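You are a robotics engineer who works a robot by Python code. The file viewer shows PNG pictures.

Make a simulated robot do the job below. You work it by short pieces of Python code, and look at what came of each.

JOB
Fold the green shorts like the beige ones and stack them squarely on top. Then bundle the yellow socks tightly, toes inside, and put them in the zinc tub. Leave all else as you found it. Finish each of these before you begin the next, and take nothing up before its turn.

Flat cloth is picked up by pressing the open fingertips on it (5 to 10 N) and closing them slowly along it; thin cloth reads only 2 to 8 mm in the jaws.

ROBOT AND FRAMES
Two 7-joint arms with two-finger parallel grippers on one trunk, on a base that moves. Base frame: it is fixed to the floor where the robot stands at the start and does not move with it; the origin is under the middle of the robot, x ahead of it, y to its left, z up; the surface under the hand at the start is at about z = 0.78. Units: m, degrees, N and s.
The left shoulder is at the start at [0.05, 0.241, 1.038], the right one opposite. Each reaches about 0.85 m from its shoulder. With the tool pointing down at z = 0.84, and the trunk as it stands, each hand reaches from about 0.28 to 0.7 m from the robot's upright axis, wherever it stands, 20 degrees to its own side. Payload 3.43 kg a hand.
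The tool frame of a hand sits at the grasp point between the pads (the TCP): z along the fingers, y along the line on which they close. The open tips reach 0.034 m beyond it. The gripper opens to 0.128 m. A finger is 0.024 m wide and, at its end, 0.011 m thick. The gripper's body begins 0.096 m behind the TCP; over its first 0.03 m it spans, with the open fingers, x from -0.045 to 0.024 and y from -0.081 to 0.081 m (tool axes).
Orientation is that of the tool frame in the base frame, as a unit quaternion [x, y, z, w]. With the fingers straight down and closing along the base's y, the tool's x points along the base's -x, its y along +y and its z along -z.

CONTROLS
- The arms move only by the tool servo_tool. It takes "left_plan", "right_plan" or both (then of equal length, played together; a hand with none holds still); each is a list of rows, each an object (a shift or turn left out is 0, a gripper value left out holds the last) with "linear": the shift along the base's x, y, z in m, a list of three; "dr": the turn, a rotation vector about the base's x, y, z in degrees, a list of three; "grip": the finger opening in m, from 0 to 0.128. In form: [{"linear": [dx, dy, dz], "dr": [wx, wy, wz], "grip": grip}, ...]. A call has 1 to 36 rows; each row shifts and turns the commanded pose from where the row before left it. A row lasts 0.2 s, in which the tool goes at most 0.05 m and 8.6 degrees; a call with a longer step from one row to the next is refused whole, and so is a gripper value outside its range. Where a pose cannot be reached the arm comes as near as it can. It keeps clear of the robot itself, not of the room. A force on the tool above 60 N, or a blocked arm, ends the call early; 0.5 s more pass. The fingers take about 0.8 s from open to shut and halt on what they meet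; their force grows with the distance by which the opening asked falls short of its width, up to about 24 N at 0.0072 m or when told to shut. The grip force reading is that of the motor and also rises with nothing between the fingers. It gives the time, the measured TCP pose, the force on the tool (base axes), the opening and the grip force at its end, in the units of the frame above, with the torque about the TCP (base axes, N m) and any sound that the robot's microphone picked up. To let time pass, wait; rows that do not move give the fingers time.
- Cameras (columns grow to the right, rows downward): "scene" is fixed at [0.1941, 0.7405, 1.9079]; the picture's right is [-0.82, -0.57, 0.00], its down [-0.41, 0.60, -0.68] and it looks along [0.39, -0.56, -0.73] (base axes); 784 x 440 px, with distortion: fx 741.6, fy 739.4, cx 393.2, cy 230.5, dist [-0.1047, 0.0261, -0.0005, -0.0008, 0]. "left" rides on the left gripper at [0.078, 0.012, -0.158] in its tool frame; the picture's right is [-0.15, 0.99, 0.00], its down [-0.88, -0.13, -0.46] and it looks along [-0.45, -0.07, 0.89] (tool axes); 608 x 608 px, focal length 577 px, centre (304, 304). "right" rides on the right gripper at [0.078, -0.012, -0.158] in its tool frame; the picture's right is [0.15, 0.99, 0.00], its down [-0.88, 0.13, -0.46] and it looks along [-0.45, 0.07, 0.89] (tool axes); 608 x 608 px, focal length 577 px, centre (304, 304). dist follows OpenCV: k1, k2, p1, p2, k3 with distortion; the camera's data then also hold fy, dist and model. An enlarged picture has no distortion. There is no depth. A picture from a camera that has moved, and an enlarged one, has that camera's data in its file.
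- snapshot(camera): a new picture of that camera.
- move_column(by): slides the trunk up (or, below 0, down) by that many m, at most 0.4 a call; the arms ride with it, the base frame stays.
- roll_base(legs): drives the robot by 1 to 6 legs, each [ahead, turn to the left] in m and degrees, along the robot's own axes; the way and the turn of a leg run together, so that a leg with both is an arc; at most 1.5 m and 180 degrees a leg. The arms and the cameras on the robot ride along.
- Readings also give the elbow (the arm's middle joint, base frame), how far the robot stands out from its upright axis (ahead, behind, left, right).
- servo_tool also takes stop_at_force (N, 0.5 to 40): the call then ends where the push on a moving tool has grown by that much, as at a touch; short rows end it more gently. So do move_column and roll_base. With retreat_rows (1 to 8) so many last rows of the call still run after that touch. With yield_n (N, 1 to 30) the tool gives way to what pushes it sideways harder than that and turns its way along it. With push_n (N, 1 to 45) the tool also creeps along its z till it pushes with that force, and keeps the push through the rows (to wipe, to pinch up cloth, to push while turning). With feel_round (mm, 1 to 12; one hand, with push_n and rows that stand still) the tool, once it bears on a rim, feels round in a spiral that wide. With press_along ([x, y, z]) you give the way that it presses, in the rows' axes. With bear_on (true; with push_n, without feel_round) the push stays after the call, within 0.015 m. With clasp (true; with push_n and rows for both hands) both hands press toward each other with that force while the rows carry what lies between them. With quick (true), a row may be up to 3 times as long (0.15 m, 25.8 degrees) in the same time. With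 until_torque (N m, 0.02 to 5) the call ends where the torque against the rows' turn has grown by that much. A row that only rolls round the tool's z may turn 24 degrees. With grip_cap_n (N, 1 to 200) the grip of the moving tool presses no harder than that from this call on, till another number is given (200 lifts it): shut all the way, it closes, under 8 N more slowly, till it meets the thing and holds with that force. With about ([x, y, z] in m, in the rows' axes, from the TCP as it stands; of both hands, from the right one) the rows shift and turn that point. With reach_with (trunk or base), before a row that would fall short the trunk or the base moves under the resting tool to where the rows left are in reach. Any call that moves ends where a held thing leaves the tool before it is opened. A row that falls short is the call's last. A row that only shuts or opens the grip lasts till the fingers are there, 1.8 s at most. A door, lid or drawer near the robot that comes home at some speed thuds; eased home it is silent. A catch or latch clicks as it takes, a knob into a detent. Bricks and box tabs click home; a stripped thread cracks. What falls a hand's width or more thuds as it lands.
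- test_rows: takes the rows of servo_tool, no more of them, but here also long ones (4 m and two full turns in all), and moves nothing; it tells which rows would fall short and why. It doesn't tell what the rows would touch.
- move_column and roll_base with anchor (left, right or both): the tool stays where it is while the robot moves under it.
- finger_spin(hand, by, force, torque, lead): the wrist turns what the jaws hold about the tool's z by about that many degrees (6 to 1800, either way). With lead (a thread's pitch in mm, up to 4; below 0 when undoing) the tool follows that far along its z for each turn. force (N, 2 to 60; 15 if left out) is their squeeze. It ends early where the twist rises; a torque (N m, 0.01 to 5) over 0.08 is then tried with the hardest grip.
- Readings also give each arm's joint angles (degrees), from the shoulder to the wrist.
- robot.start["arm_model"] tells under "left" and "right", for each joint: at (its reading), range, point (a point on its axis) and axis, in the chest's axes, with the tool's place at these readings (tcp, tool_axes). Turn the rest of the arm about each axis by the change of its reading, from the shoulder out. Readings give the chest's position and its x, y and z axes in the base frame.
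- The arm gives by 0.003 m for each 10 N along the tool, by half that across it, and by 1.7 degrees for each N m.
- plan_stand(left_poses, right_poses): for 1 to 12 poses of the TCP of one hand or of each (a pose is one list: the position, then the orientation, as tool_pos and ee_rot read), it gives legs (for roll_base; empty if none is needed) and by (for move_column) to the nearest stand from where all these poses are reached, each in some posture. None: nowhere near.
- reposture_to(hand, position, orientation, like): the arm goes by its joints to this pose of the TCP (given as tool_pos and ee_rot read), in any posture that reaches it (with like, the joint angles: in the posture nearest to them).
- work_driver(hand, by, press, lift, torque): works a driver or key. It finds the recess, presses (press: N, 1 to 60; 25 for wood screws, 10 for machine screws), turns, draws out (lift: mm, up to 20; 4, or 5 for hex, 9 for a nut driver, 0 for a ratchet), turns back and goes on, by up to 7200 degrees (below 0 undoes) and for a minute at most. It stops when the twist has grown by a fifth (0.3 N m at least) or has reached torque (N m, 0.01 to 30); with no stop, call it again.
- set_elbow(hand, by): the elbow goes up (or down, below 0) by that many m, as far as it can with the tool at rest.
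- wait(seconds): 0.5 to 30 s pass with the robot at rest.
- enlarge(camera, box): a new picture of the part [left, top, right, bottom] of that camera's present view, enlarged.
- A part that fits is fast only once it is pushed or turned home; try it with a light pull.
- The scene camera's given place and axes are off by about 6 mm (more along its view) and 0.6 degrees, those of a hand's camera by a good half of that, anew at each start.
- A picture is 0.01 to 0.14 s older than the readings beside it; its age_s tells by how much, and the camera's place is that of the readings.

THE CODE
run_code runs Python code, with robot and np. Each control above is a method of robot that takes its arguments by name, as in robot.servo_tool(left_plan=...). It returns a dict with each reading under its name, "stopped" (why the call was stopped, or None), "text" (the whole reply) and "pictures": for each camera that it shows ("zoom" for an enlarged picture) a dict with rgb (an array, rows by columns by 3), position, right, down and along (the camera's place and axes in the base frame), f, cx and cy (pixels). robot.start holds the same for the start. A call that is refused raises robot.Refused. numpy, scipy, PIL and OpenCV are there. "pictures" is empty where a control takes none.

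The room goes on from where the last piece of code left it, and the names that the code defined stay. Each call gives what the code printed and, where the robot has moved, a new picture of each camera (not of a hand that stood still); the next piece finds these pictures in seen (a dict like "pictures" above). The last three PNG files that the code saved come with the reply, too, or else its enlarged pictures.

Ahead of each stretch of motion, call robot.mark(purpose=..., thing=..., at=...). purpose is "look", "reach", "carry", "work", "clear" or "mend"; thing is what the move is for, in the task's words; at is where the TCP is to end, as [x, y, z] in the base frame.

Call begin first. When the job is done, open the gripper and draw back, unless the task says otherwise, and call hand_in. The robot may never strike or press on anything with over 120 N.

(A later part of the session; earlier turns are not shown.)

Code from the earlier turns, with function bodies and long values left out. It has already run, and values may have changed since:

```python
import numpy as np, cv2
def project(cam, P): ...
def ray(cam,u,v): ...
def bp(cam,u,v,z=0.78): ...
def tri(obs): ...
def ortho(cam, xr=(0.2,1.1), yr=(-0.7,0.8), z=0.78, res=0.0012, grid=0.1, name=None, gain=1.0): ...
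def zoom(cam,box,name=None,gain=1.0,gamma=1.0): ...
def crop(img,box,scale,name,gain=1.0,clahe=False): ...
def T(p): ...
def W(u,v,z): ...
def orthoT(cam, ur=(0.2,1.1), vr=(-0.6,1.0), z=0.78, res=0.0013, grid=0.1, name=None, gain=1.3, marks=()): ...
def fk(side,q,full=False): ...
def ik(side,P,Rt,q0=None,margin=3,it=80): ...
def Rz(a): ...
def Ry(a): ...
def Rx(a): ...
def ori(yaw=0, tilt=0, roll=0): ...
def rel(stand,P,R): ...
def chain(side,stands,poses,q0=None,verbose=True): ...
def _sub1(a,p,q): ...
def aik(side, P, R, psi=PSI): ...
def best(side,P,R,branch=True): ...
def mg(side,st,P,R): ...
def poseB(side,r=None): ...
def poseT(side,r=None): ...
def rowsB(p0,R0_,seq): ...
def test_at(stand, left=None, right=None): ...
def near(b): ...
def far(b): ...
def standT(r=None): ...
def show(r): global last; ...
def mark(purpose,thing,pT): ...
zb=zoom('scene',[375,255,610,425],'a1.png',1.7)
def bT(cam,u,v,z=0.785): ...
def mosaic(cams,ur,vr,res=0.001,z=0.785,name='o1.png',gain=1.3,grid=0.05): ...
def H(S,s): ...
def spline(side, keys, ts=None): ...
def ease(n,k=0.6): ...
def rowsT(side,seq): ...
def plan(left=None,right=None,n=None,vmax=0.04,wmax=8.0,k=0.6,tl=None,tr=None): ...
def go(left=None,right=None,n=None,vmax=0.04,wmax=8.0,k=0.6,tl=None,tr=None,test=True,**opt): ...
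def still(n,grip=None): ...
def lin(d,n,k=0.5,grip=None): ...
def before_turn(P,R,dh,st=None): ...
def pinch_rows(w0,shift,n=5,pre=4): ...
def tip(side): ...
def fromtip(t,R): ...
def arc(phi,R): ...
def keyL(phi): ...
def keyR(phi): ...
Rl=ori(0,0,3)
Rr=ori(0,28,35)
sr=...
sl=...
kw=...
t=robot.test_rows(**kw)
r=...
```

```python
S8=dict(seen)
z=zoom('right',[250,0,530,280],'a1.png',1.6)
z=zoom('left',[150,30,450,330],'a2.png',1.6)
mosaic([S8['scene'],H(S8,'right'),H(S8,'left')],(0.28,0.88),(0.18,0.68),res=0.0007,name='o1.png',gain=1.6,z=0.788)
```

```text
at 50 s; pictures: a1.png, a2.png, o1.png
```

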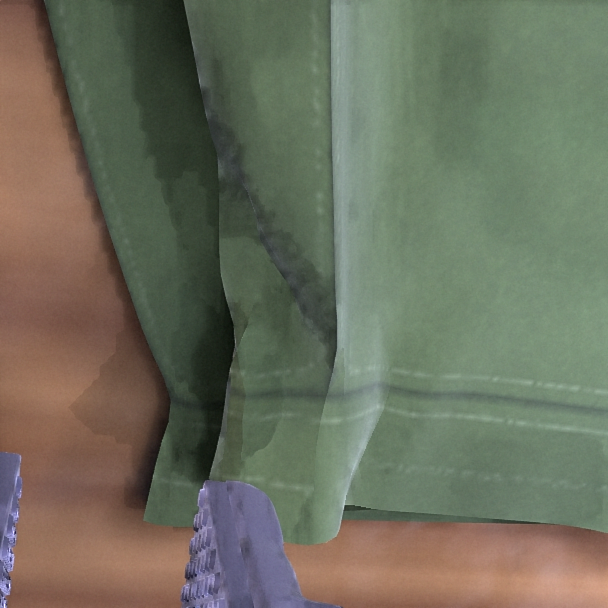

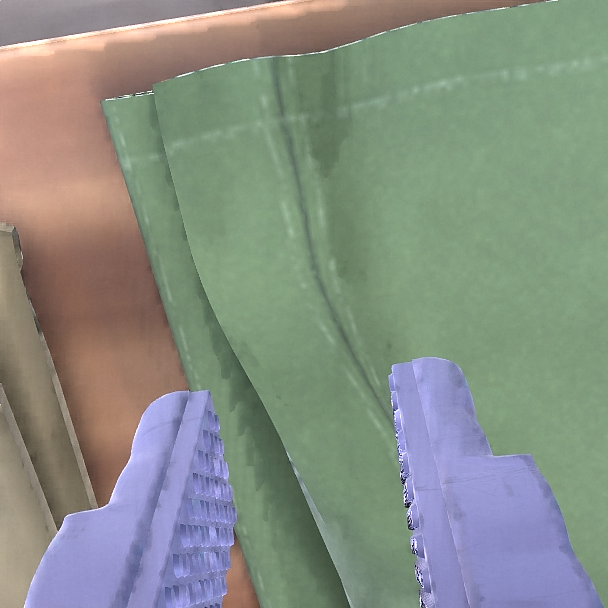

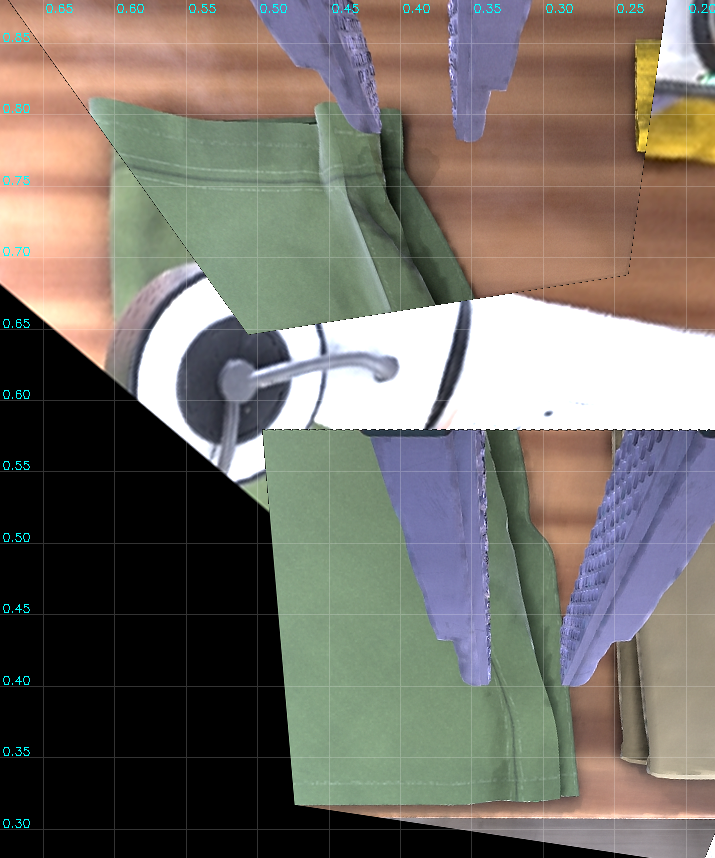

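```python
mark('mend','green shorts',(0.752,0.443,0.822))
Rr=ori(0,28,0)
r=go(left=[([.363,.321,.86],ori(),0.028),([.360,.321,.8215],ori(),0.028)],right=[([.745,.425,.87],ori(0,26,3),0.028),([.751,.443,.824],Rr,0.028)],vmax=0.032)
```

```text
rows 7
t 52.0 stopped None stand [ 0.071  0.438 -1.6  ]
left p [0.36  0.321 0.821] yaw/tilt/roll [0.  0.1 0.2] F [0.7, 0.8, 0.5] w 0.0286 gf 0.1 q [113.8, -9.7, -104.2, 99.4, -68.4, 69.8, -76.7]
right p [0.751 0.443 0.824] yaw/tilt/roll [-0.  27.9  0.4] F [0.5, -0.6, 1.3] w 0.0278 gf 0.1 q [97.3, -5.3, -108.6, 46.0, -93.6, 63.4, -125.7]
at 52 s; pictures: scene, right, left
```

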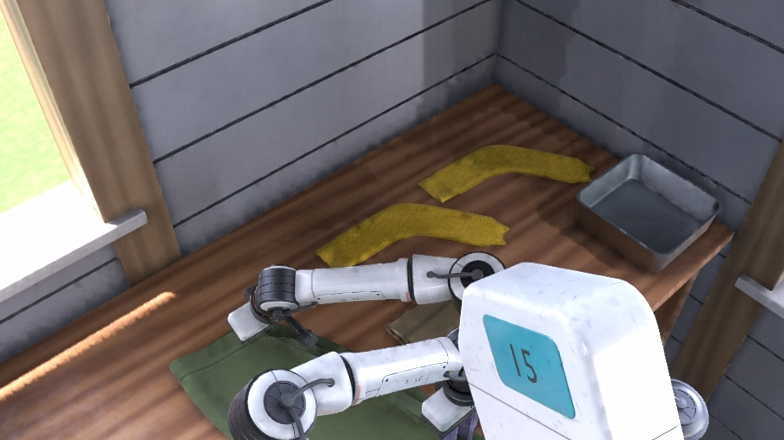

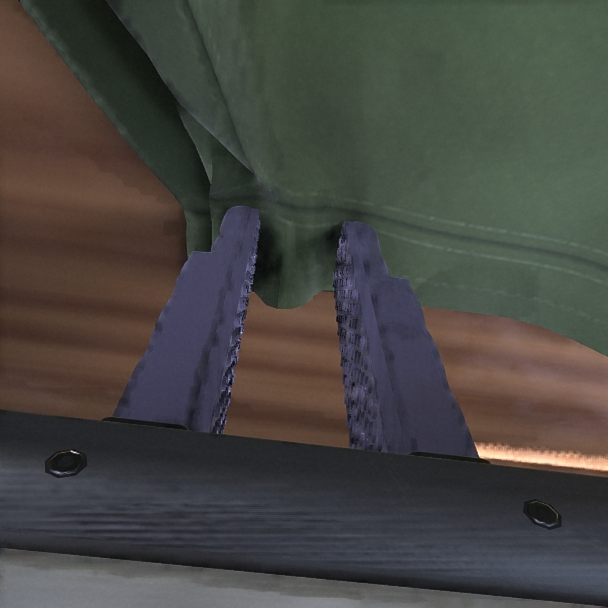

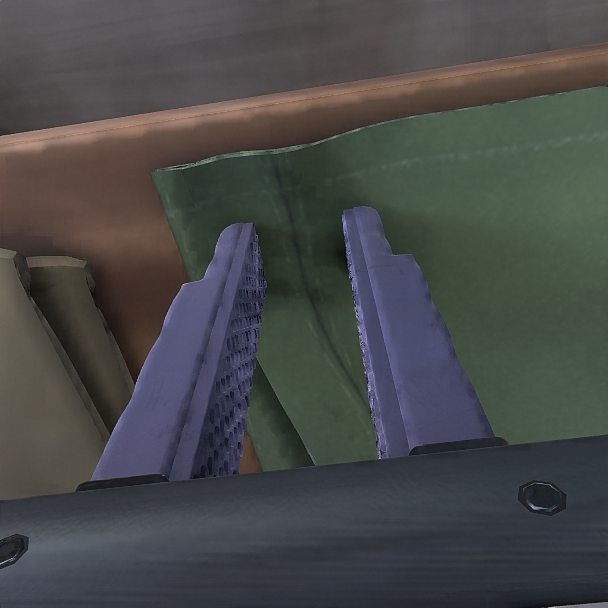

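```python
p=still(3)+[{'linear':[0,0,0],'grip':g} for g in (0.021,0.014,0.0)]+still(3,0.0)
r=robot.servo_tool(left_plan=p,right_plan=p,push_n=3.5); show(r)
z=zoom('left',[200,100,400,300],'a1.png',1.8)
z=zoom('right',[170,100,430,360],'a2.png',1.8)
```

```text
t 59.6 stopped None stand [ 0.071  0.438 -1.6  ]
left p [0.36  0.32  0.819] yaw/tilt/roll [0.  0.1 0.2] F [0.6, -0.2, 2.7] w 0.0 gf 18.5 q [113.5, -9.7, -104.3, 99.4, -68.6, 69.7, -76.6]
right p [0.751 0.443 0.823] yaw/tilt/roll [-0.  28.2  0.3] F [0.5, 1.0, 3.8] w 0.0043 gf 5.4 q [97.2, -5.3, -108.7, 46.1, -93.9, 63.0, -125.4]
at 60 s; pictures: scene, right, left, a1.png, a2.png
```

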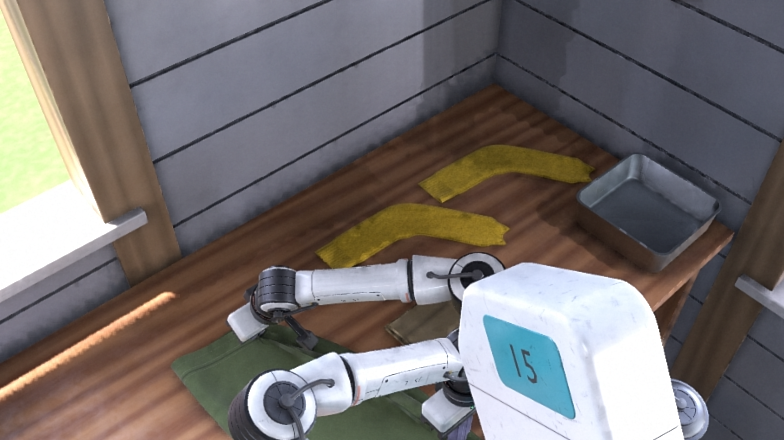

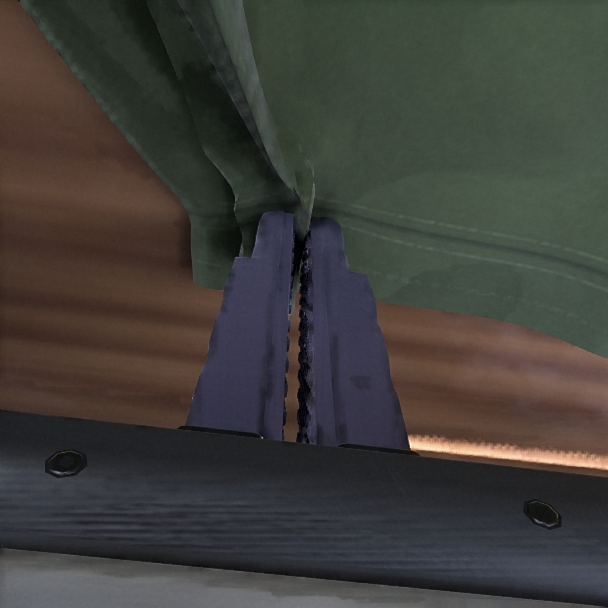

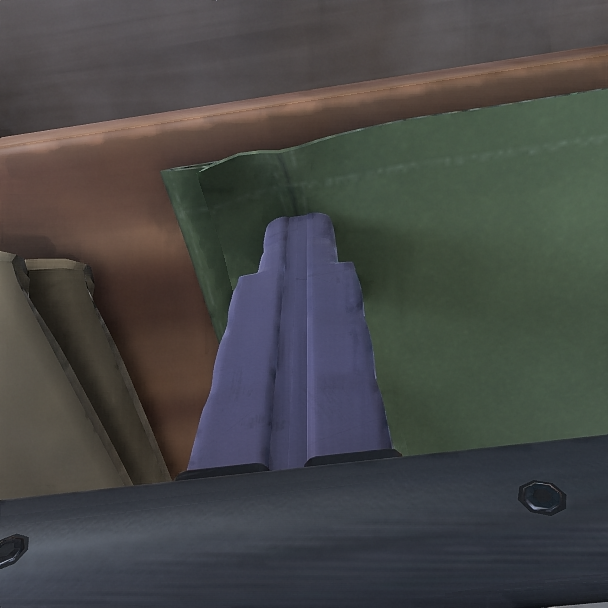

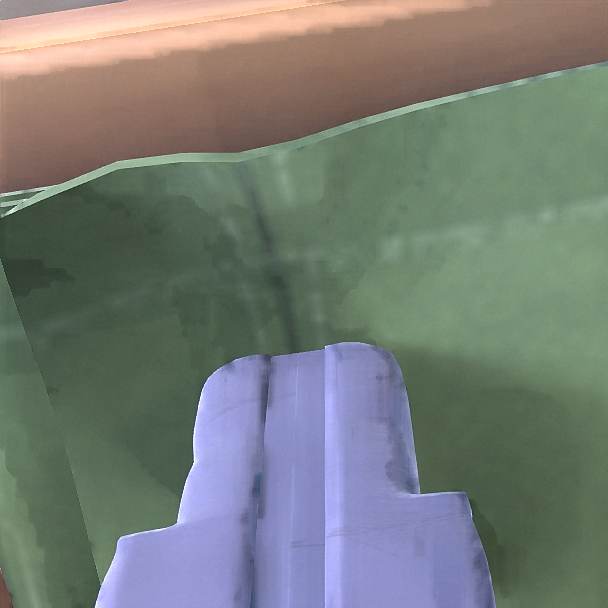

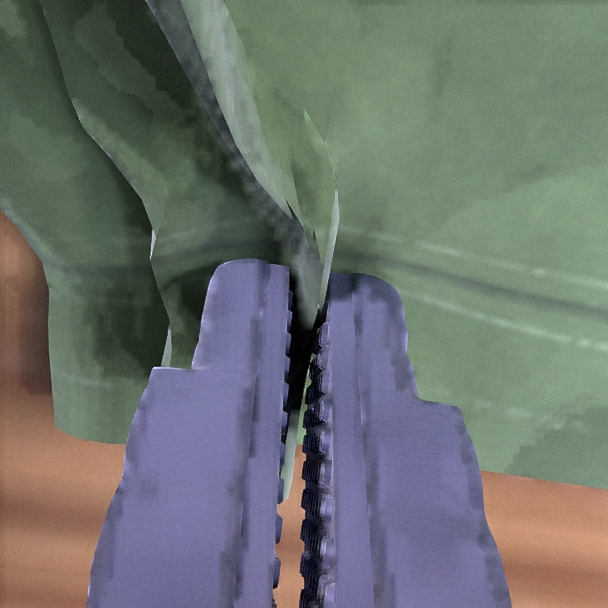

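```python
mark('mend','green shorts',(0.36,0.322,0.819))
p=[{'linear':[0,0,0.005]},{'linear':[float(x) for x in W(0,0.002,0.001)],'grip':0.025},{'linear':[0,0,0],'grip':0.043},{'linear':[0,0,0],'grip':0.043},{'linear':[0,0,-0.005],'grip':0.043}]
r=robot.servo_tool(left_plan=p); show(r)
r=robot.servo_tool(left_plan=pinch_rows(0.043,(0,0,0)),push_n=7); show(r)
z=zoom('left',[180,100,400,320],'a1.png',1.8)
```

```text
t 61.1 stopped None stand [ 0.071  0.438 -1.6  ]
left p [0.359 0.323 0.82 ] yaw/tilt/roll [0.  0.2 0.3] F [1.1, -0.7, 3.0] w 0.043 gf 0.0 q [113.6, -9.2, -104.3, 100.0, -68.9, 69.6, -76.3]
right p [0.751 0.443 0.823] yaw/tilt/roll [-0.  28.2  0.3] F [0.4, 0.9, 3.6] w 0.0043 gf 5.6 q [97.2, -5.3, -108.7, 46.1, -93.9, 63.0, -125.4]
t 69.5 stopped None stand [ 0.071  0.438 -1.6  ]
left p [0.36  0.322 0.819] yaw/tilt/roll [ 0.1 -0.1 -0.2] F [0.0, -2.3, 6.8] w 0.0058 gf 3.8 q [113.2, -8.9, -104.3, 100.0, -69.0, 69.3, -76.4]
right p [0.751 0.443 0.823] yaw/tilt/roll [-0.  28.2  0.3] F [0.6, 0.8, 3.6] w 0.0043 gf 6.0 q [97.2, -5.3, -108.7, 46.1, -93.9, 63.0, -125.4]
at 70 s; pictures: scene, left, a1.png
```

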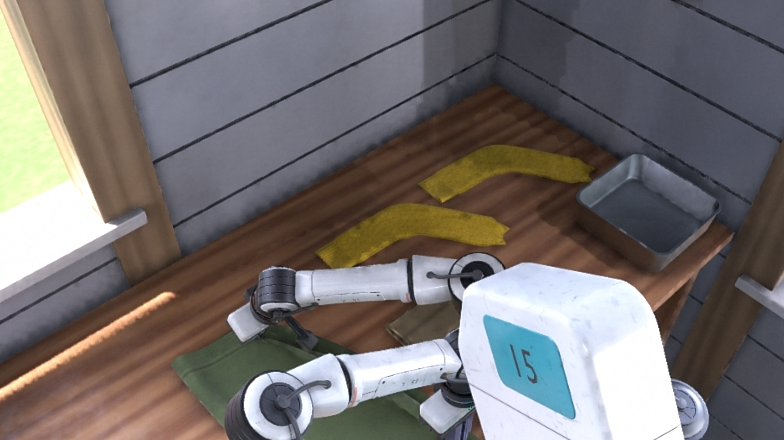

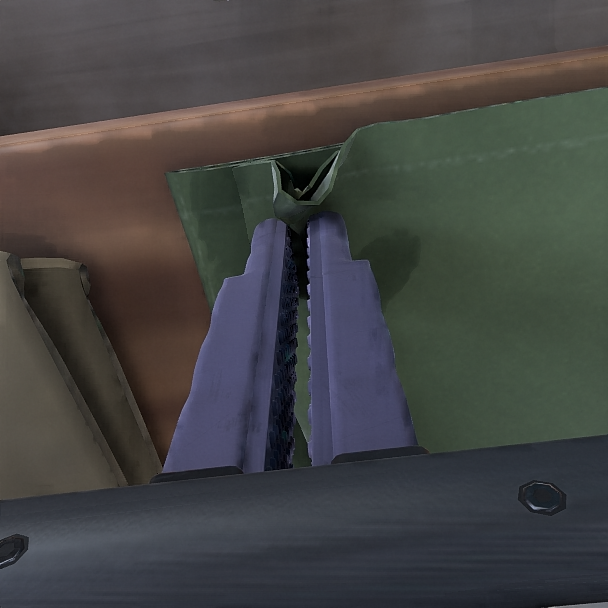

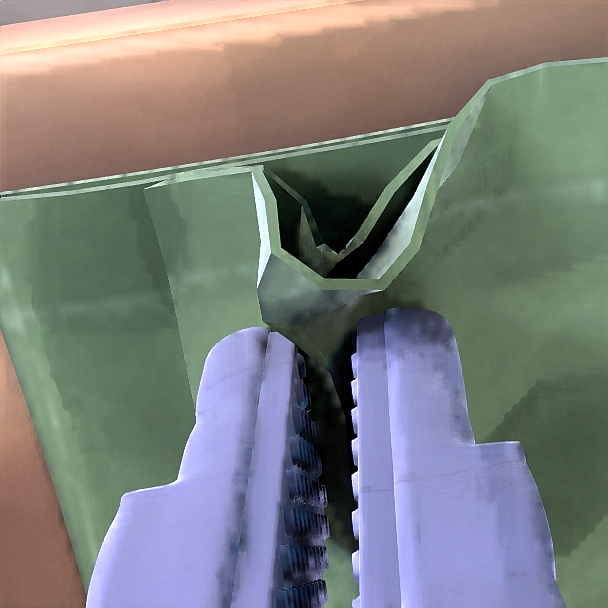

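```python
mark('mend','green shorts',(0.36,0.29,0.83))
tl_,tr_=tip('left'),tip('right'); print(tl_,tr_)
sl=[([.360,.322,.792],ori(0,0,0),None),([.360,.321,.797],ori(0,0,0),None),([.360,.319,.80],ori(0,0,1),None),([.360,.317,.80],ori(0,0,2),None),([.360,.315,.798],ori(0,0,2),None),([.360,.314,.796],ori(0,0,2),None),
    ([.360,.309,.795],ori(0,0,2),0.016),([.360,.304,.795],ori(0,0,1),0.026),([.360,.301,.794],ori(0,0,0),None),([.360,.293,.793],ori(0,0,-1),None),([.360,.285,.794],ori(0,0,-3),None),([.360,.279,.805],ori(0,0,-4),None),([.361,.278,.828],ori(0,0,-5),None),([.365,.29,.86],ori(0,0,-4),None),([.372,.32,.89],ori(0,0,-2),None),([.38,.35,.91],ori(0,0,0),None)]
sr=[([.765,.442,.80],ori(0,28,2),None),([.764,.437,.806],ori(0,28,7),None),([.763,.430,.809],ori(0,28,12),None),([.762,.423,.808],ori(0,28,17),None),([.762,.418,.805],ori(0,28,21),None),([.762,.416,.803],ori(0,28,23),None),
    ([.762,.411,.804],ori(0,28,23),0.016),([.762,.406,.805],ori(0,28,22),0.026),([.762,.403,.803],ori(0,28,18),None),([.762,.393,.801],ori(0,28,14),None),([.762,.381,.801],ori(0,28,12),None),([.761,.369,.81],ori(0,28,12),None),([.755,.36,.832],ori(0,26,11),None),([.74,.355,.862],ori(0,23,9),None),([.715,.352,.89],ori(0,19,6),None),([.69,.35,.91],ori(0,15,4),None)]
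def run(sl=None,sr=None,tips=True,**opt):
    kw={}
    for s,q in (('left',sl),('right',sr)):
        if q is not None: kw[s+'_plan']=rowsT(s,[((fromtip(k[0],k[1]) if tips else k[0]),k[1],k[2] if len(k)>2 else None) for k in q])
    t=robot.test_rows(**kw)
    if not t['text'].startswith('every row is in reach'):
        print('NOT MOVED',t['text']); raise RuntimeError('reach')
    r=robot.servo_tool(**kw,**opt); show(r); return r
r=run(sl,sr)
z=zoom('scene',[150,280,450,440],'a1.png',1.5)
```

```text
[0.36  0.322 0.787] [0.767 0.443 0.795]
t 73.2 stopped None stand [ 0.071  0.438 -1.6  ]
left p [0.38  0.351 0.939] yaw/tilt/roll [0.1 0.2 0. ] F [0.2, -1.5, 0.3] w 0.0264 gf 0.0 q [121.5, 0.0, -93.1, 97.7, -59.2, 83.4, -83.6]
right p [0.682 0.348 0.939] yaw/tilt/roll [-0.3 14.7  3.9] F [0.6, 0.0, -0.3] w 0.0259 gf 0.1 q [109.8, 15.2, -99.9, 64.6, -79.0, 81.3, -132.7]
at 73 s; pictures: scene, right, left, a1.png
```

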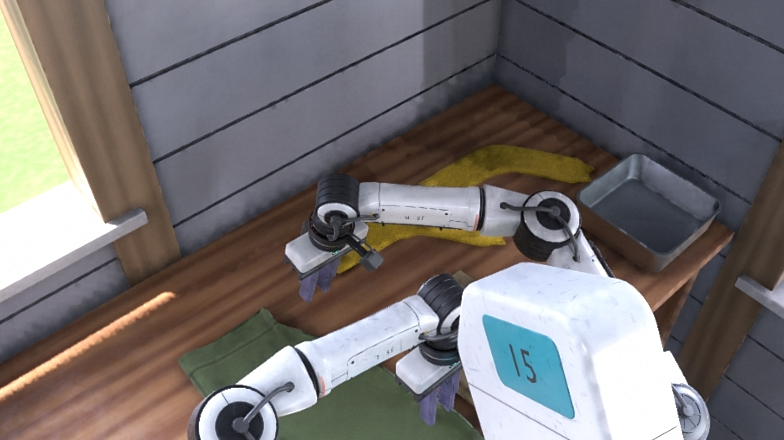

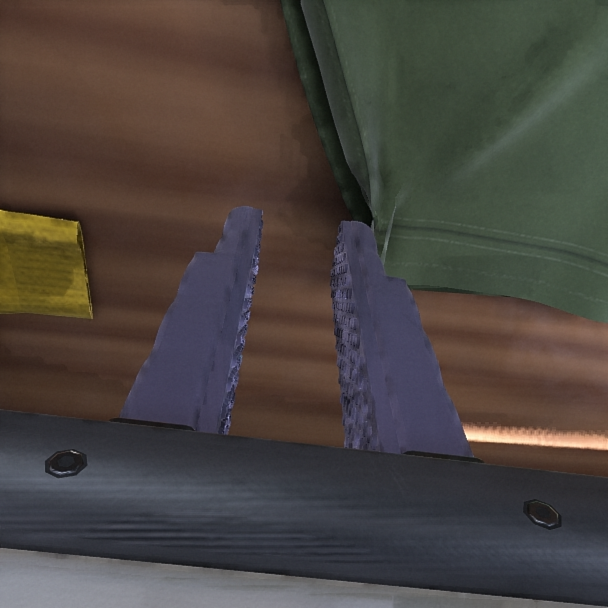

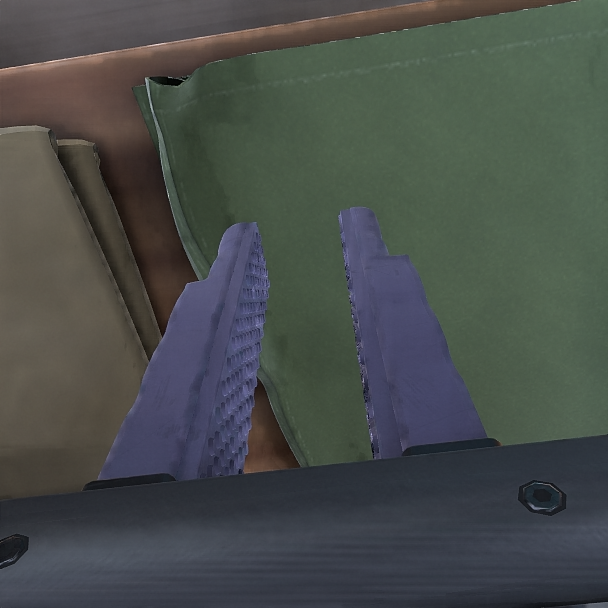

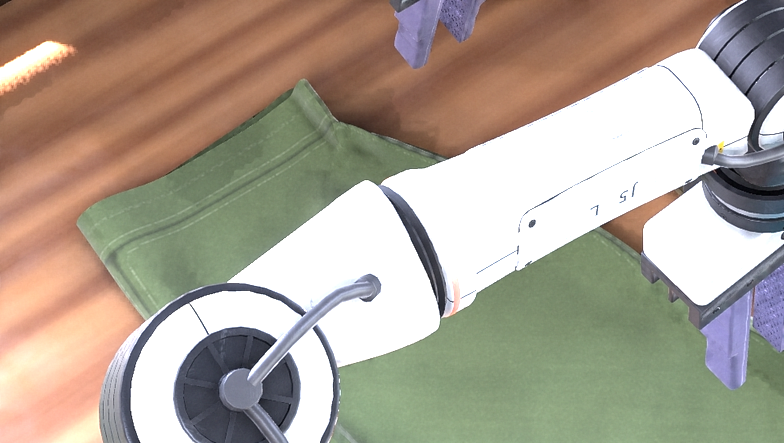

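```python
S9=dict(seen)
z=zoom('left',[100,40,330,270],'a2.png',1.6)
z=zoom('right',[260,0,560,300],'a1.png',1.6)
mosaic([S9['scene'],H(S9,'right'),H(S9,'left')],(0.28,0.88),(0.18,0.68),res=0.0007,name='o1.png',gain=1.6,z=0.788)
# beige top pair corners
for n,(px,py,zz) in dict(NL=(410,415,.803),NR=(664,180,.803),WL=(123,185,.797),WR=(305,40,.797),hem=(455,23,.795),hem2=(485,22,.788)).items(): print(n,bT(zb,px,py,zz))
```

```text
NL [0.343 0.232 0.803]
NR [ 0.352 -0.04   0.803]
WL [0.605 0.251 0.797]
WR [0.616 0.058 0.797]
hem [ 0.553 -0.042  0.795]
hem2 [ 0.542 -0.066  0.788]
at 73 s; pictures: a2.png, a1.png, o1.png
```

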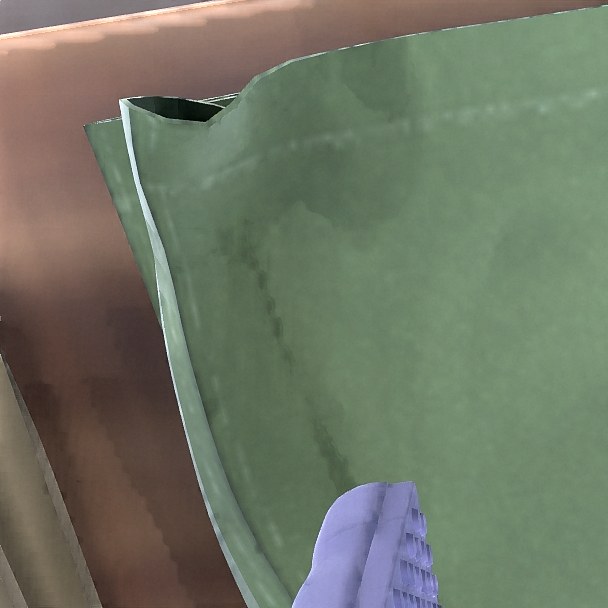

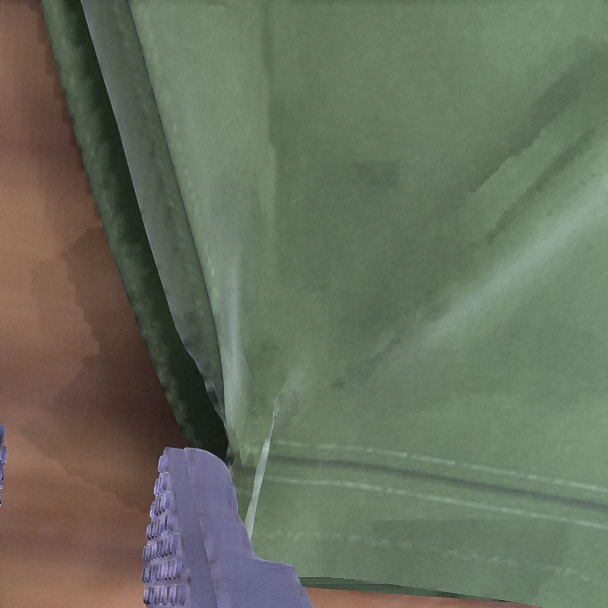

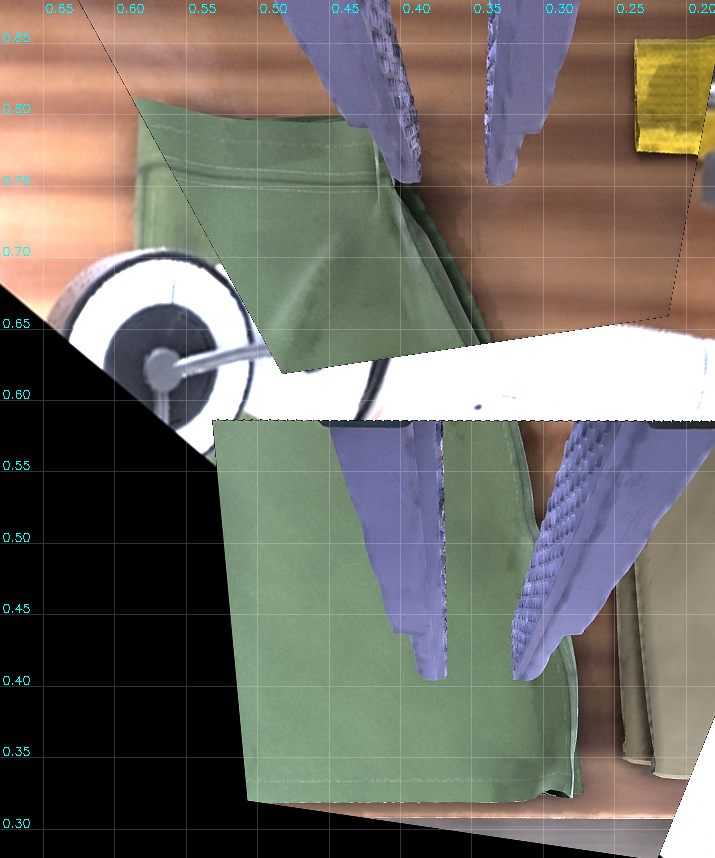

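```python
def oL(th=0,t=-12,y=0): return Rz(y)@Ry(-th)@ori(90,t)
def oR(th=0,t=0,y=0): return Rz(y)@Ry(-th)@ori(-90,t)
st0=standT()
print(oL()[:,2],oR()[:,2])
def info(side,st,P,R):
    m,q,E,Wr=best(side,*rel(st,P,R)); return (int(m),None if q is None else np.round(q))
print('pinch',info('left',st0,fromtip([.528,.553,.787],oL()),oL()),info('right',st0,fromtip([.528,.341,.787],oR()),oR()))
for th in (0,20,35):
    print('lift',th,info('left',st0,fromtip([.528,.553,1.07],oL(th)),oL(th)),info('right',st0,fromtip([.528,.341,1.07],oR(th)),oR(th)))
for u0 in (-0.04,-0.08,-0.12):
    st=(u0,0.10,0); print(u0)
    for u,zz,th in ((.62,1.05,30),(.52,.93,45),(.40,.83,45),(.40,.83,55),(.33,.87,55)):
        print('  ',u,th,info('left',st,fromtip([u,.205,zz],oL(th)),oL(th)),info('right',st,fromtip([u,-.007,zz],oR(th)),oR(th)))
kw=plan([([.46,.47,.93],ori(50,-6),.08),(fromtip([.528,.553,.87],oL()),oL(),.11),(fromtip([.528,.553,.79],oL()),oL(),.11)],[([.6,.335,.93],ori(-50,7),.08),(fromtip([.528,.341,.87],oR()),oR(),.11),(fromtip([.528,.341,.79],oR()),oR(),.11)])
print(len(kw['left_plan']),robot.test_rows(**kw)['text'])
```

```text
[-0.    -0.208 -0.978] [ 0.  0. -1.]
pinch (41, array([ 101.,   38., -102.,   97.,  -76.,   73.,  -33.])) (37, array([ 106.,   20., -109.,   88.,  -74.,   78.,  -28.]))
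lift 0 (20, array([ 144.,   23., -123.,   70.,  -33.,   94.,  -50.])) (16, array([ 146.,    5., -131.,   60.,  -29.,   98.,  -54.]))
lift 20 (27, array([ 139.,   37., -100.,   93.,  -61.,   87.,  -33.])) (25, array([ 144.,   20., -108.,   84.,  -57.,   88.,  -32.]))
lift 35 (31, array([135.,  43., -90., 108., -77.,  83., -23.])) (27, array([142.,  26., -99., 101., -75.,  85., -18.]))
-0.04
   0.62 30 (40, array([ 124.,   18., -106.,   55.,  -68.,   73.,  -56.])) (32, array([ 125.,   10., -108.,   51.,  -76.,   80.,  -51.]))
   0.52 45 (32, array([  85.,   38.,  -67.,  112., -124.,   82.,  -26.])) (35, array([ 113.,   30., -100.,  109., -115.,   77.,   -7.]))
   0.4 45 (6, array([  51.,   38.,  -57.,  138., -150.,   95.,  -20.])) (10, array([  77.,   30.,  -83.,  133., -143.,  104.,    3.]))
   0.4 55 (2, array([  88.,   43., -106.,  142., -161.,   81.,   14.])) (6, array([  84.,   28., -100.,  137., -156.,  103.,   15.]))
   0.33 55 (-10, array([  53.,   32.,  -67.,  155., -165.,  112.,  -11.])) (-4, array([  93.,   17.,  -97.,  148., -138.,  118.,   31.]))
-0.08
   0.62 30 (33, array([115.,  11., -91.,  39., -80.,  79., -64.])) (25, array([115.,   3., -89.,  33., -93.,  86., -60.]))
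   0.52 45 (41, array([  95.,   38.,  -81.,  103., -119.,   71.,  -26.])) (42, array([ 112.,   28., -101.,  100., -115.,   73.,  -12.]))
   0.4 45 (13, array([  53.,   37.,  -56.,  130., -148.,   90.,  -24.])) (17, array([  83.,   32.,  -87.,  126., -141.,   95.,    1.]))
   0.4 55 (6, array([ 105.,   39., -121.,  134., -158.,   69.,   23.])) (13, array([  98.,   28., -112.,  131., -149.,   89.,   22.]))
   0.33 55 (-4, array([  52.,   36.,  -61.,  148., -162.,  103.,  -17.])) (1, array([  88.,   25.,  -93.,  143., -145.,  112.,   18.]))
-0.12
   0.62 30 (-99, None) (-99, None)
   0.52 45 (50, array([ 103.,   35.,  -93.,   93., -113.,   60.,  -28.])) (45, array([ 110.,   25., -102.,   91., -114.,   69.,  -18.]))
   0.4 45 (22, array([  70.,   42.,  -72.,  122., -141.,   77.,  -18.])) (25, array([  88.,   32.,  -92.,  119., -138.,   86.,   -1.]))
   0.4 55 (8, array([  99.,   41., -114.,  127., -156.,   64.,   14.])) (19, array([ 111.,   23., -124.,  124., -144.,   75.,   28.]))
   0.33 55 (2, array([  52.,   37.,  -57.,  141., -159.,   95.,  -21.])) (7, array([  83.,   29.,  -88.,  137., -150.,  106.,    7.]))
18 every row is in reach
at 73 s; pictures: scene
```

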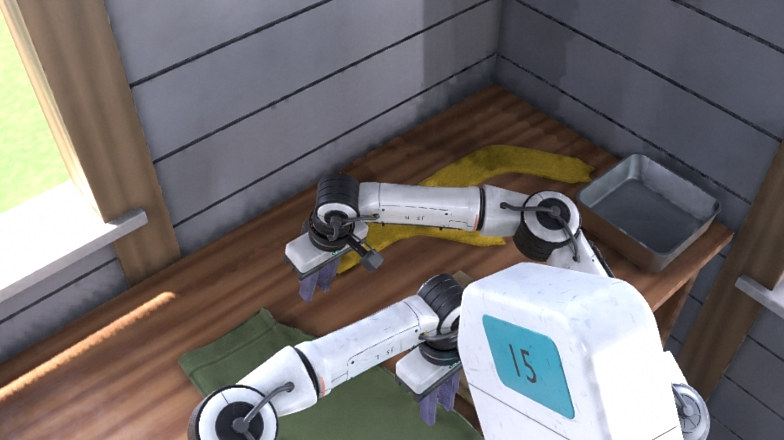

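```python
mark('reach','green shorts',(0.528,0.553,0.82))
r=go([([.45,.475,.935],ori(50,-6),.075),(fromtip([.528,.553,.86],oL()),oL(),.11)],[([.6,.338,.93],ori(-50,7),.075),(fromtip([.528,.341,.86],oR()),oR(),.11)],wmax=8.5,k=0.4)
```

```text
rows 13
t 76.3 stopped None stand [ 0.071  0.438 -1.6  ]
left p [0.528 0.559 0.891] yaw/tilt/roll [ 90.1 -12.    0.1] F [-0.2, -1.1, 0.5] w 0.1104 gf 0.0 q [121.0, 38.5, -115.2, 102.4, -60.7, 70.8, -33.6]
right p [0.528 0.341 0.891] yaw/tilt/roll [-89.9   0.3   0. ] F [0.3, 0.2, 0.7] w 0.1099 gf 0.1 q [116.9, 23.4, -109.0, 94.5, -66.0, 81.5, -26.3]
at 76 s; pictures: scene, right, left
```

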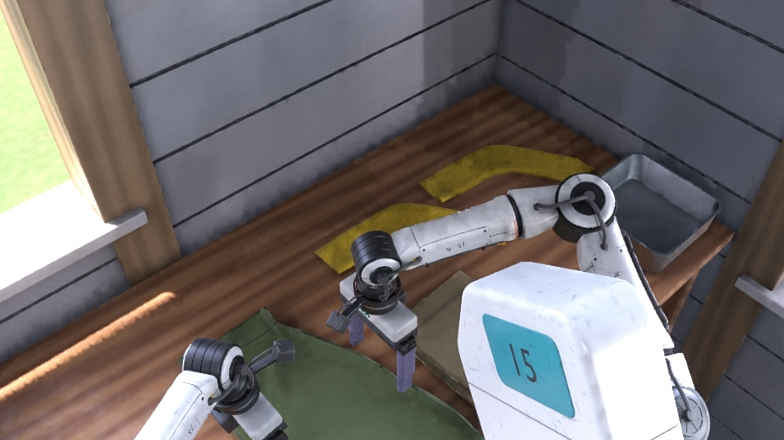

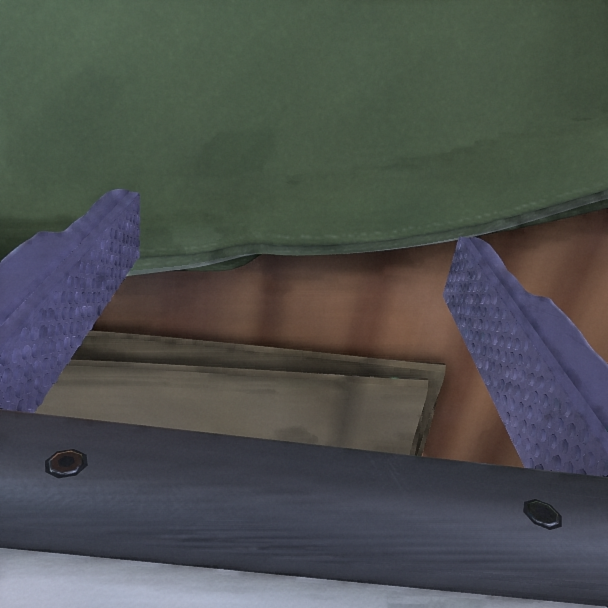

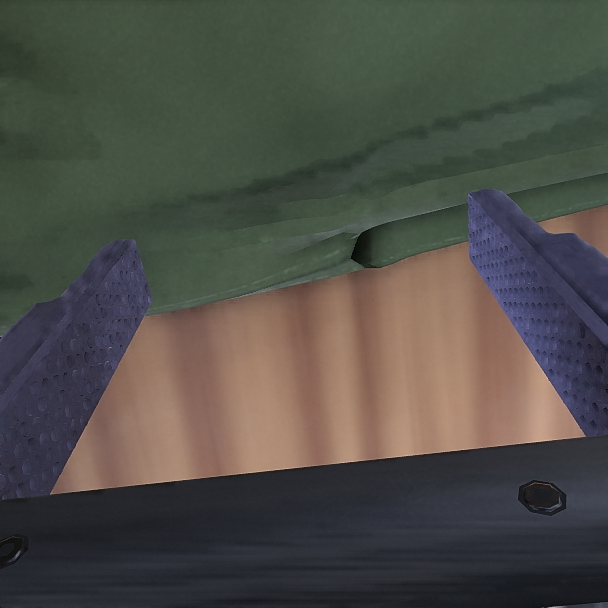

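```python
S10=dict(seen)
mosaic([S10['scene'],H(S10,'right'),H(S10,'left')],(0.35,0.85),(0.18,0.68),res=0.0006,name='o1.png',gain=1.7,z=0.788)
z=zoom('left',[250,110,608,350],'a1.png',2.0)
```

```text
at 76 s; pictures: o1.png, a1.png
```

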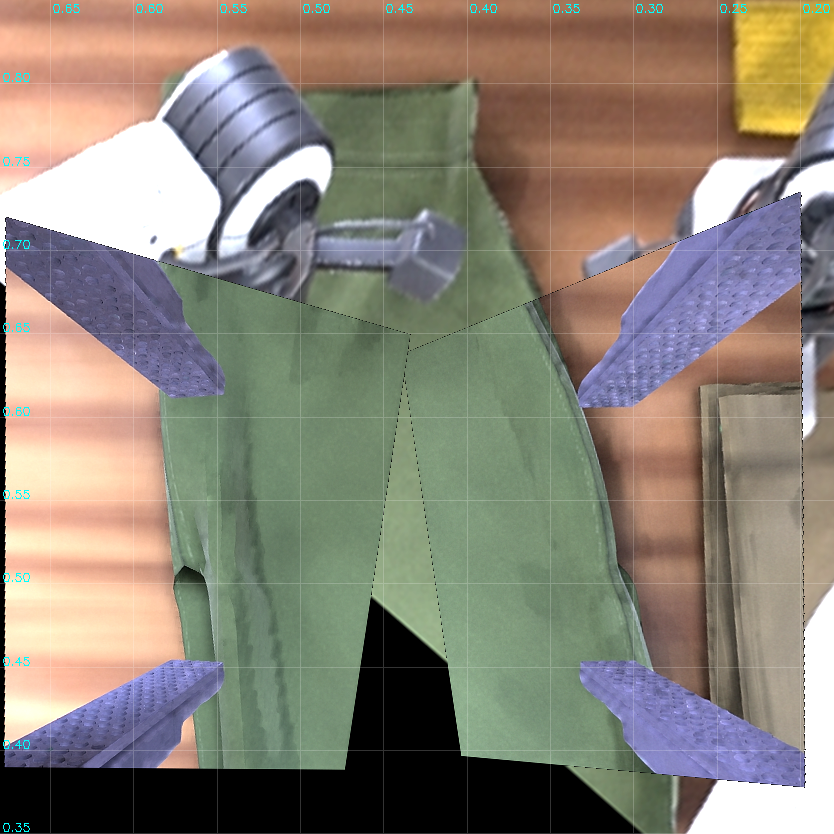

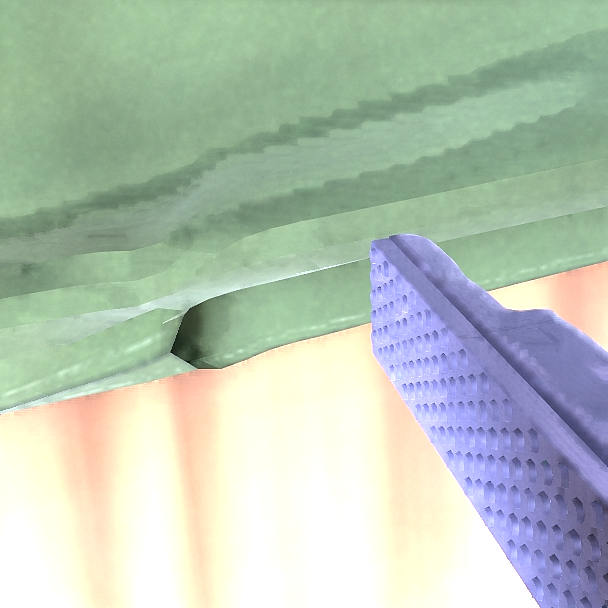

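```python
r=go([(fromtip([.528,.536,.7915],oL()),oL())],[(fromtip([.528,.343,.789],oR()),oR())],vmax=0.022)
mark('work','green shorts',(0.528,0.343,0.82))
p=still(4)+[{'linear':[0,0,0],'grip':g} for g in (0.10,0.09,0.078,0.066)]
r=robot.servo_tool(left_plan=p,right_plan=p,push_n=10,bear_on=True); show(r)
```

```text
rows 4
t 78.0 stopped None stand [ 0.071  0.438 -1.6  ]
left p [0.528 0.543 0.823] yaw/tilt/roll [ 89.9 -12.1   0.1] F [0.3, -0.9, 1.5] w 0.1006 gf 0.5 q [114.6, 35.6, -118.9, 104.0, -66.8, 61.9, -30.6]
right p [0.528 0.343 0.821] yaw/tilt/roll [-89.8  -0.4  -0.1] F [-1.5, -1.4, 2.1] w 0.1099 gf 0.0 q [110.2, 23.1, -112.4, 96.6, -72.4, 74.2, -24.1]
t 82.2 stopped None stand [ 0.071  0.439 -1.6  ]
left p [0.528 0.54  0.82 ] yaw/tilt/roll [ 89.8 -12.3  -0.4] F [-0.3, -0.3, 10.3] w 0.0658 gf 1.5 q [114.0, 35.3, -118.8, 103.9, -67.5, 61.2, -30.3]
right p [0.528 0.344 0.819] yaw/tilt/roll [-90.   -0.3   0.1] F [-0.6, 1.3, 9.0] w 0.0658 gf 1.8 q [109.8, 23.0, -112.4, 96.7, -72.8, 73.9, -23.7]
at 82 s; pictures: scene, right, left
```

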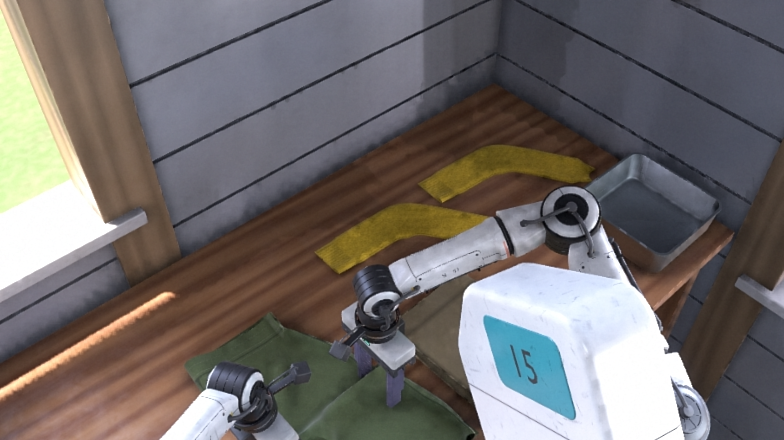

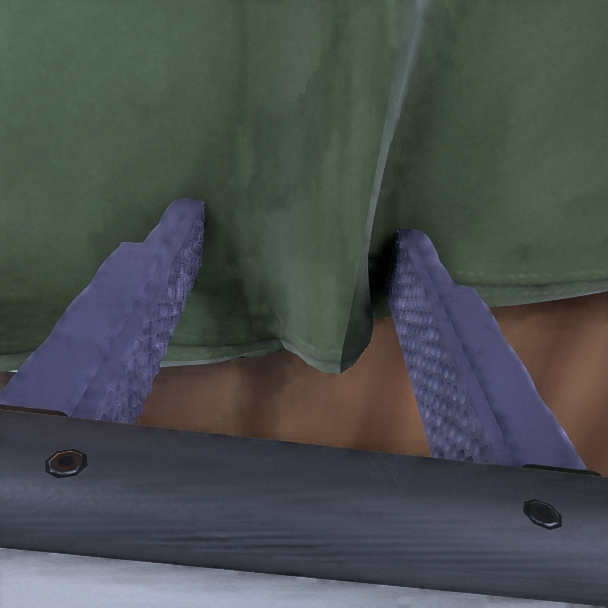

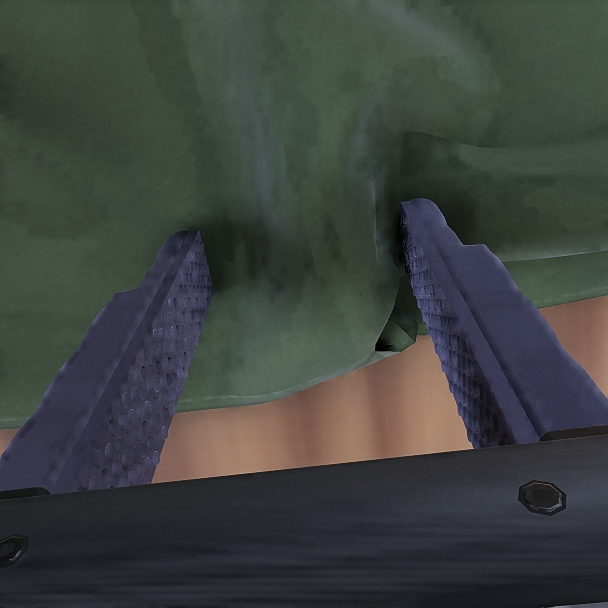

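```python
z=zoom('scene',[170,295,330,395],'a1.png',1.8)
z=zoom('scene',[310,345,490,440],'a2.png',1.8)
z=zoom('left',[300,230,480,410],'a3.png',2.2)
print(bT(seen['scene'],270,314,.79),bT(seen['scene'],184,360,.79))
```

```text
[0.778 0.396 0.79 ] [0.794 0.572 0.79 ]
at 82 s; pictures: a1.png, a2.png, a3.png
```

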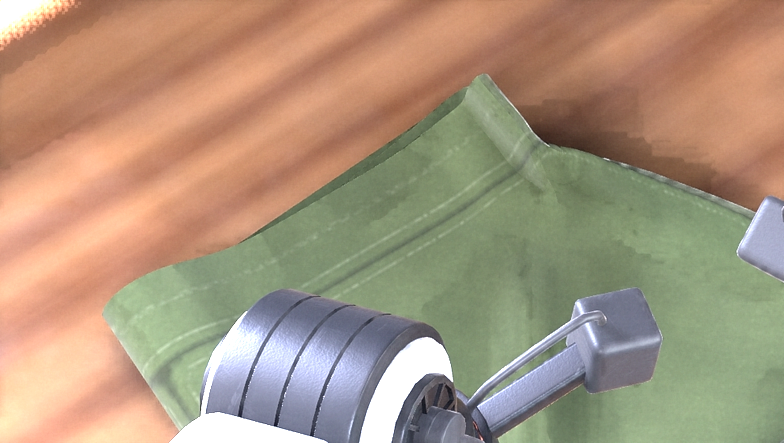

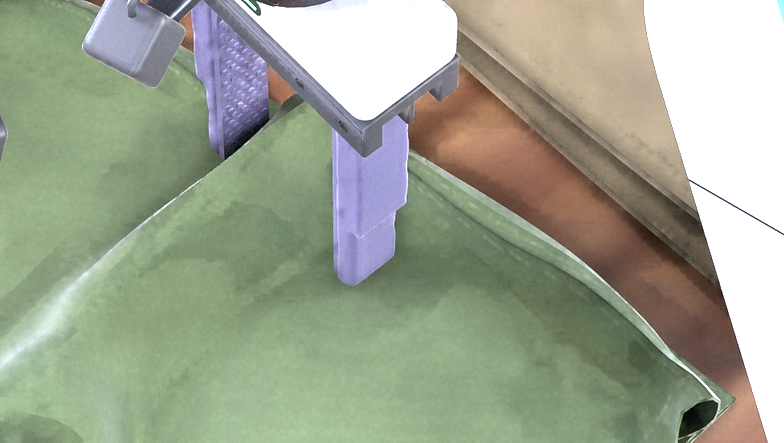

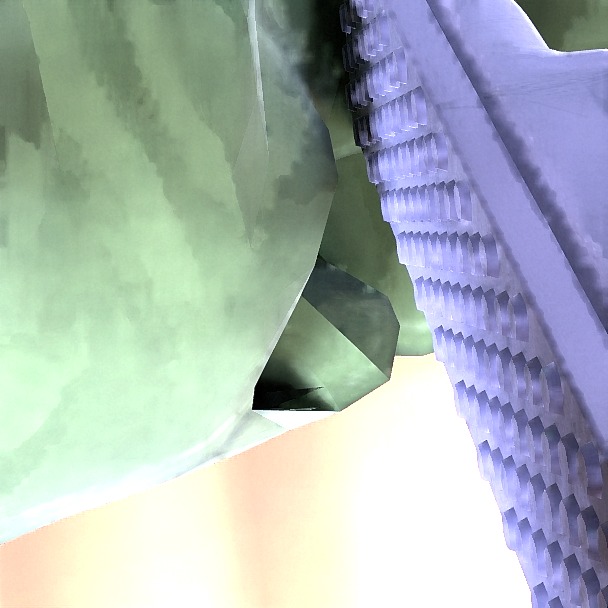

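```python
p=[{'linear':[0,0,0],'grip':g} for g in (0.054,0.042,0.03,0.018,0.0)]+still(1)
r=robot.servo_tool(left_plan=p,right_plan=p,push_n=10); show(r)
z=zoom('scene',[170,295,490,440],'a1.png',1.8)
```

```text
t 85.5 stopped stopped in row 3 (right hand): the held thing left the tool; the commanded pose is now the measured one stand [ 0.071  0.439 -1.6  ]
left p [0.529 0.54  0.821] yaw/tilt/roll [ 89.8 -12.3  -0.9] F [-0.1, 0.1, 4.0] w 0.0295 gf 0.7 q [114.2, 35.4, -118.7, 104.4, -68.1, 61.0, -29.7]
right p [0.529 0.344 0.82 ] yaw/tilt/roll [-89.7  -0.4   0.2] F [0.4, 1.7, 2.5] w 0.0293 gf 1.2 q [109.9, 23.3, -112.2, 96.8, -72.9, 74.0, -24.0]
at 86 s; pictures: scene, right, left, a1.png
```

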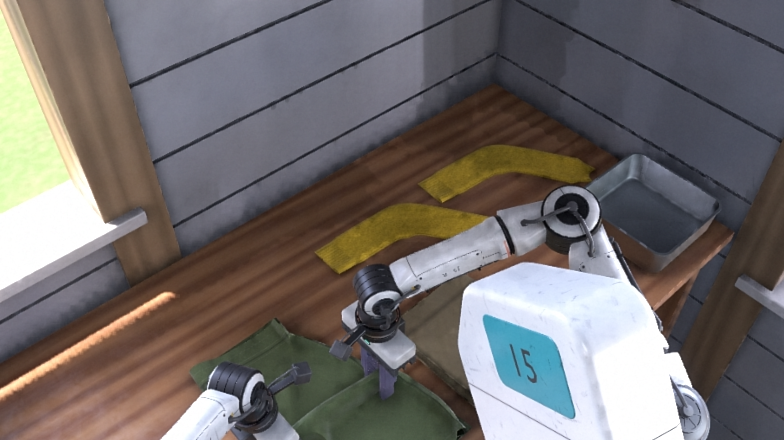

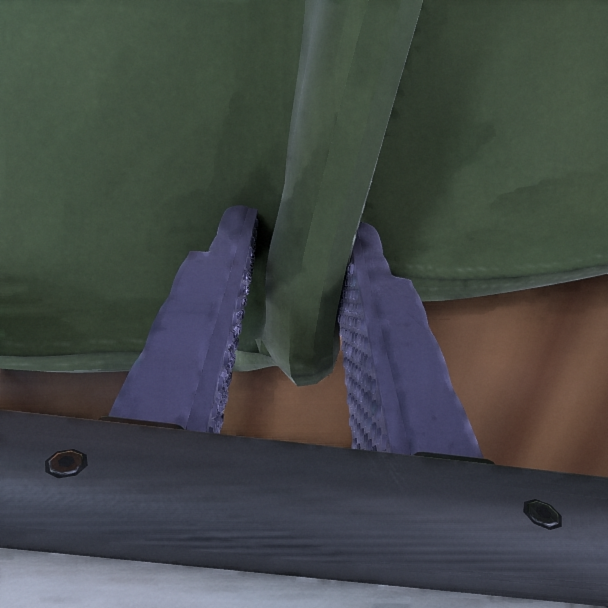

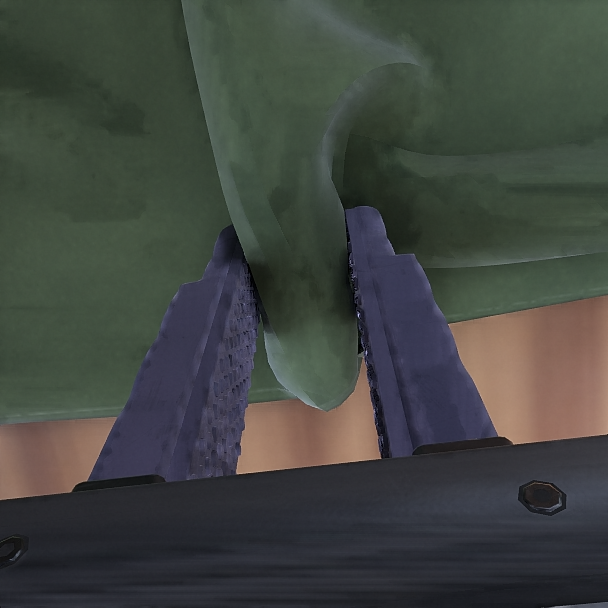

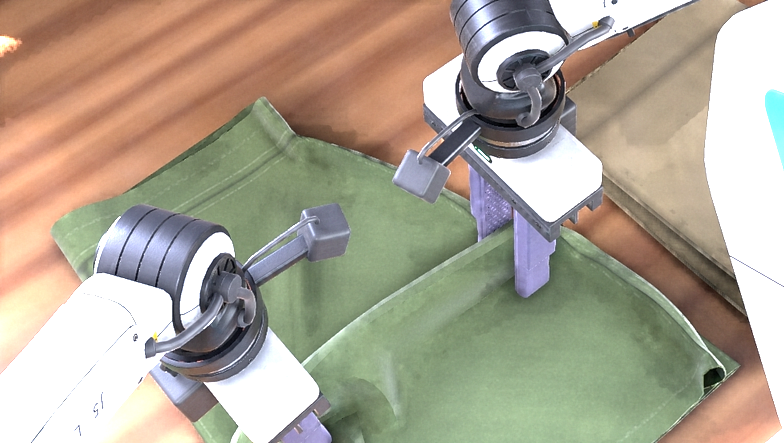

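```python
p=still(2)+[{'linear':[0,0,0],'grip':0.0}]+still(1)
r=robot.servo_tool(left_plan=p,right_plan=p,push_n=8); show(r)
```

```text
t 88.2 stopped None stand [ 0.071  0.438 -1.6  ]
left p [0.53  0.539 0.82 ] yaw/tilt/roll [ 89.7 -12.4  -1. ] F [-0.3, -0.5, 8.9] w 0.0086 gf 23.1 q [114.0, 35.3, -118.6, 104.2, -68.4, 60.8, -29.6]
right p [0.529 0.344 0.82 ] yaw/tilt/roll [-89.9  -0.7   0.6] F [0.1, 0.4, 7.5] w 0.0108 gf 21.9 q [109.8, 23.3, -112.1, 97.0, -73.3, 73.7, -23.6]
at 88 s; pictures: scene, right, left
```

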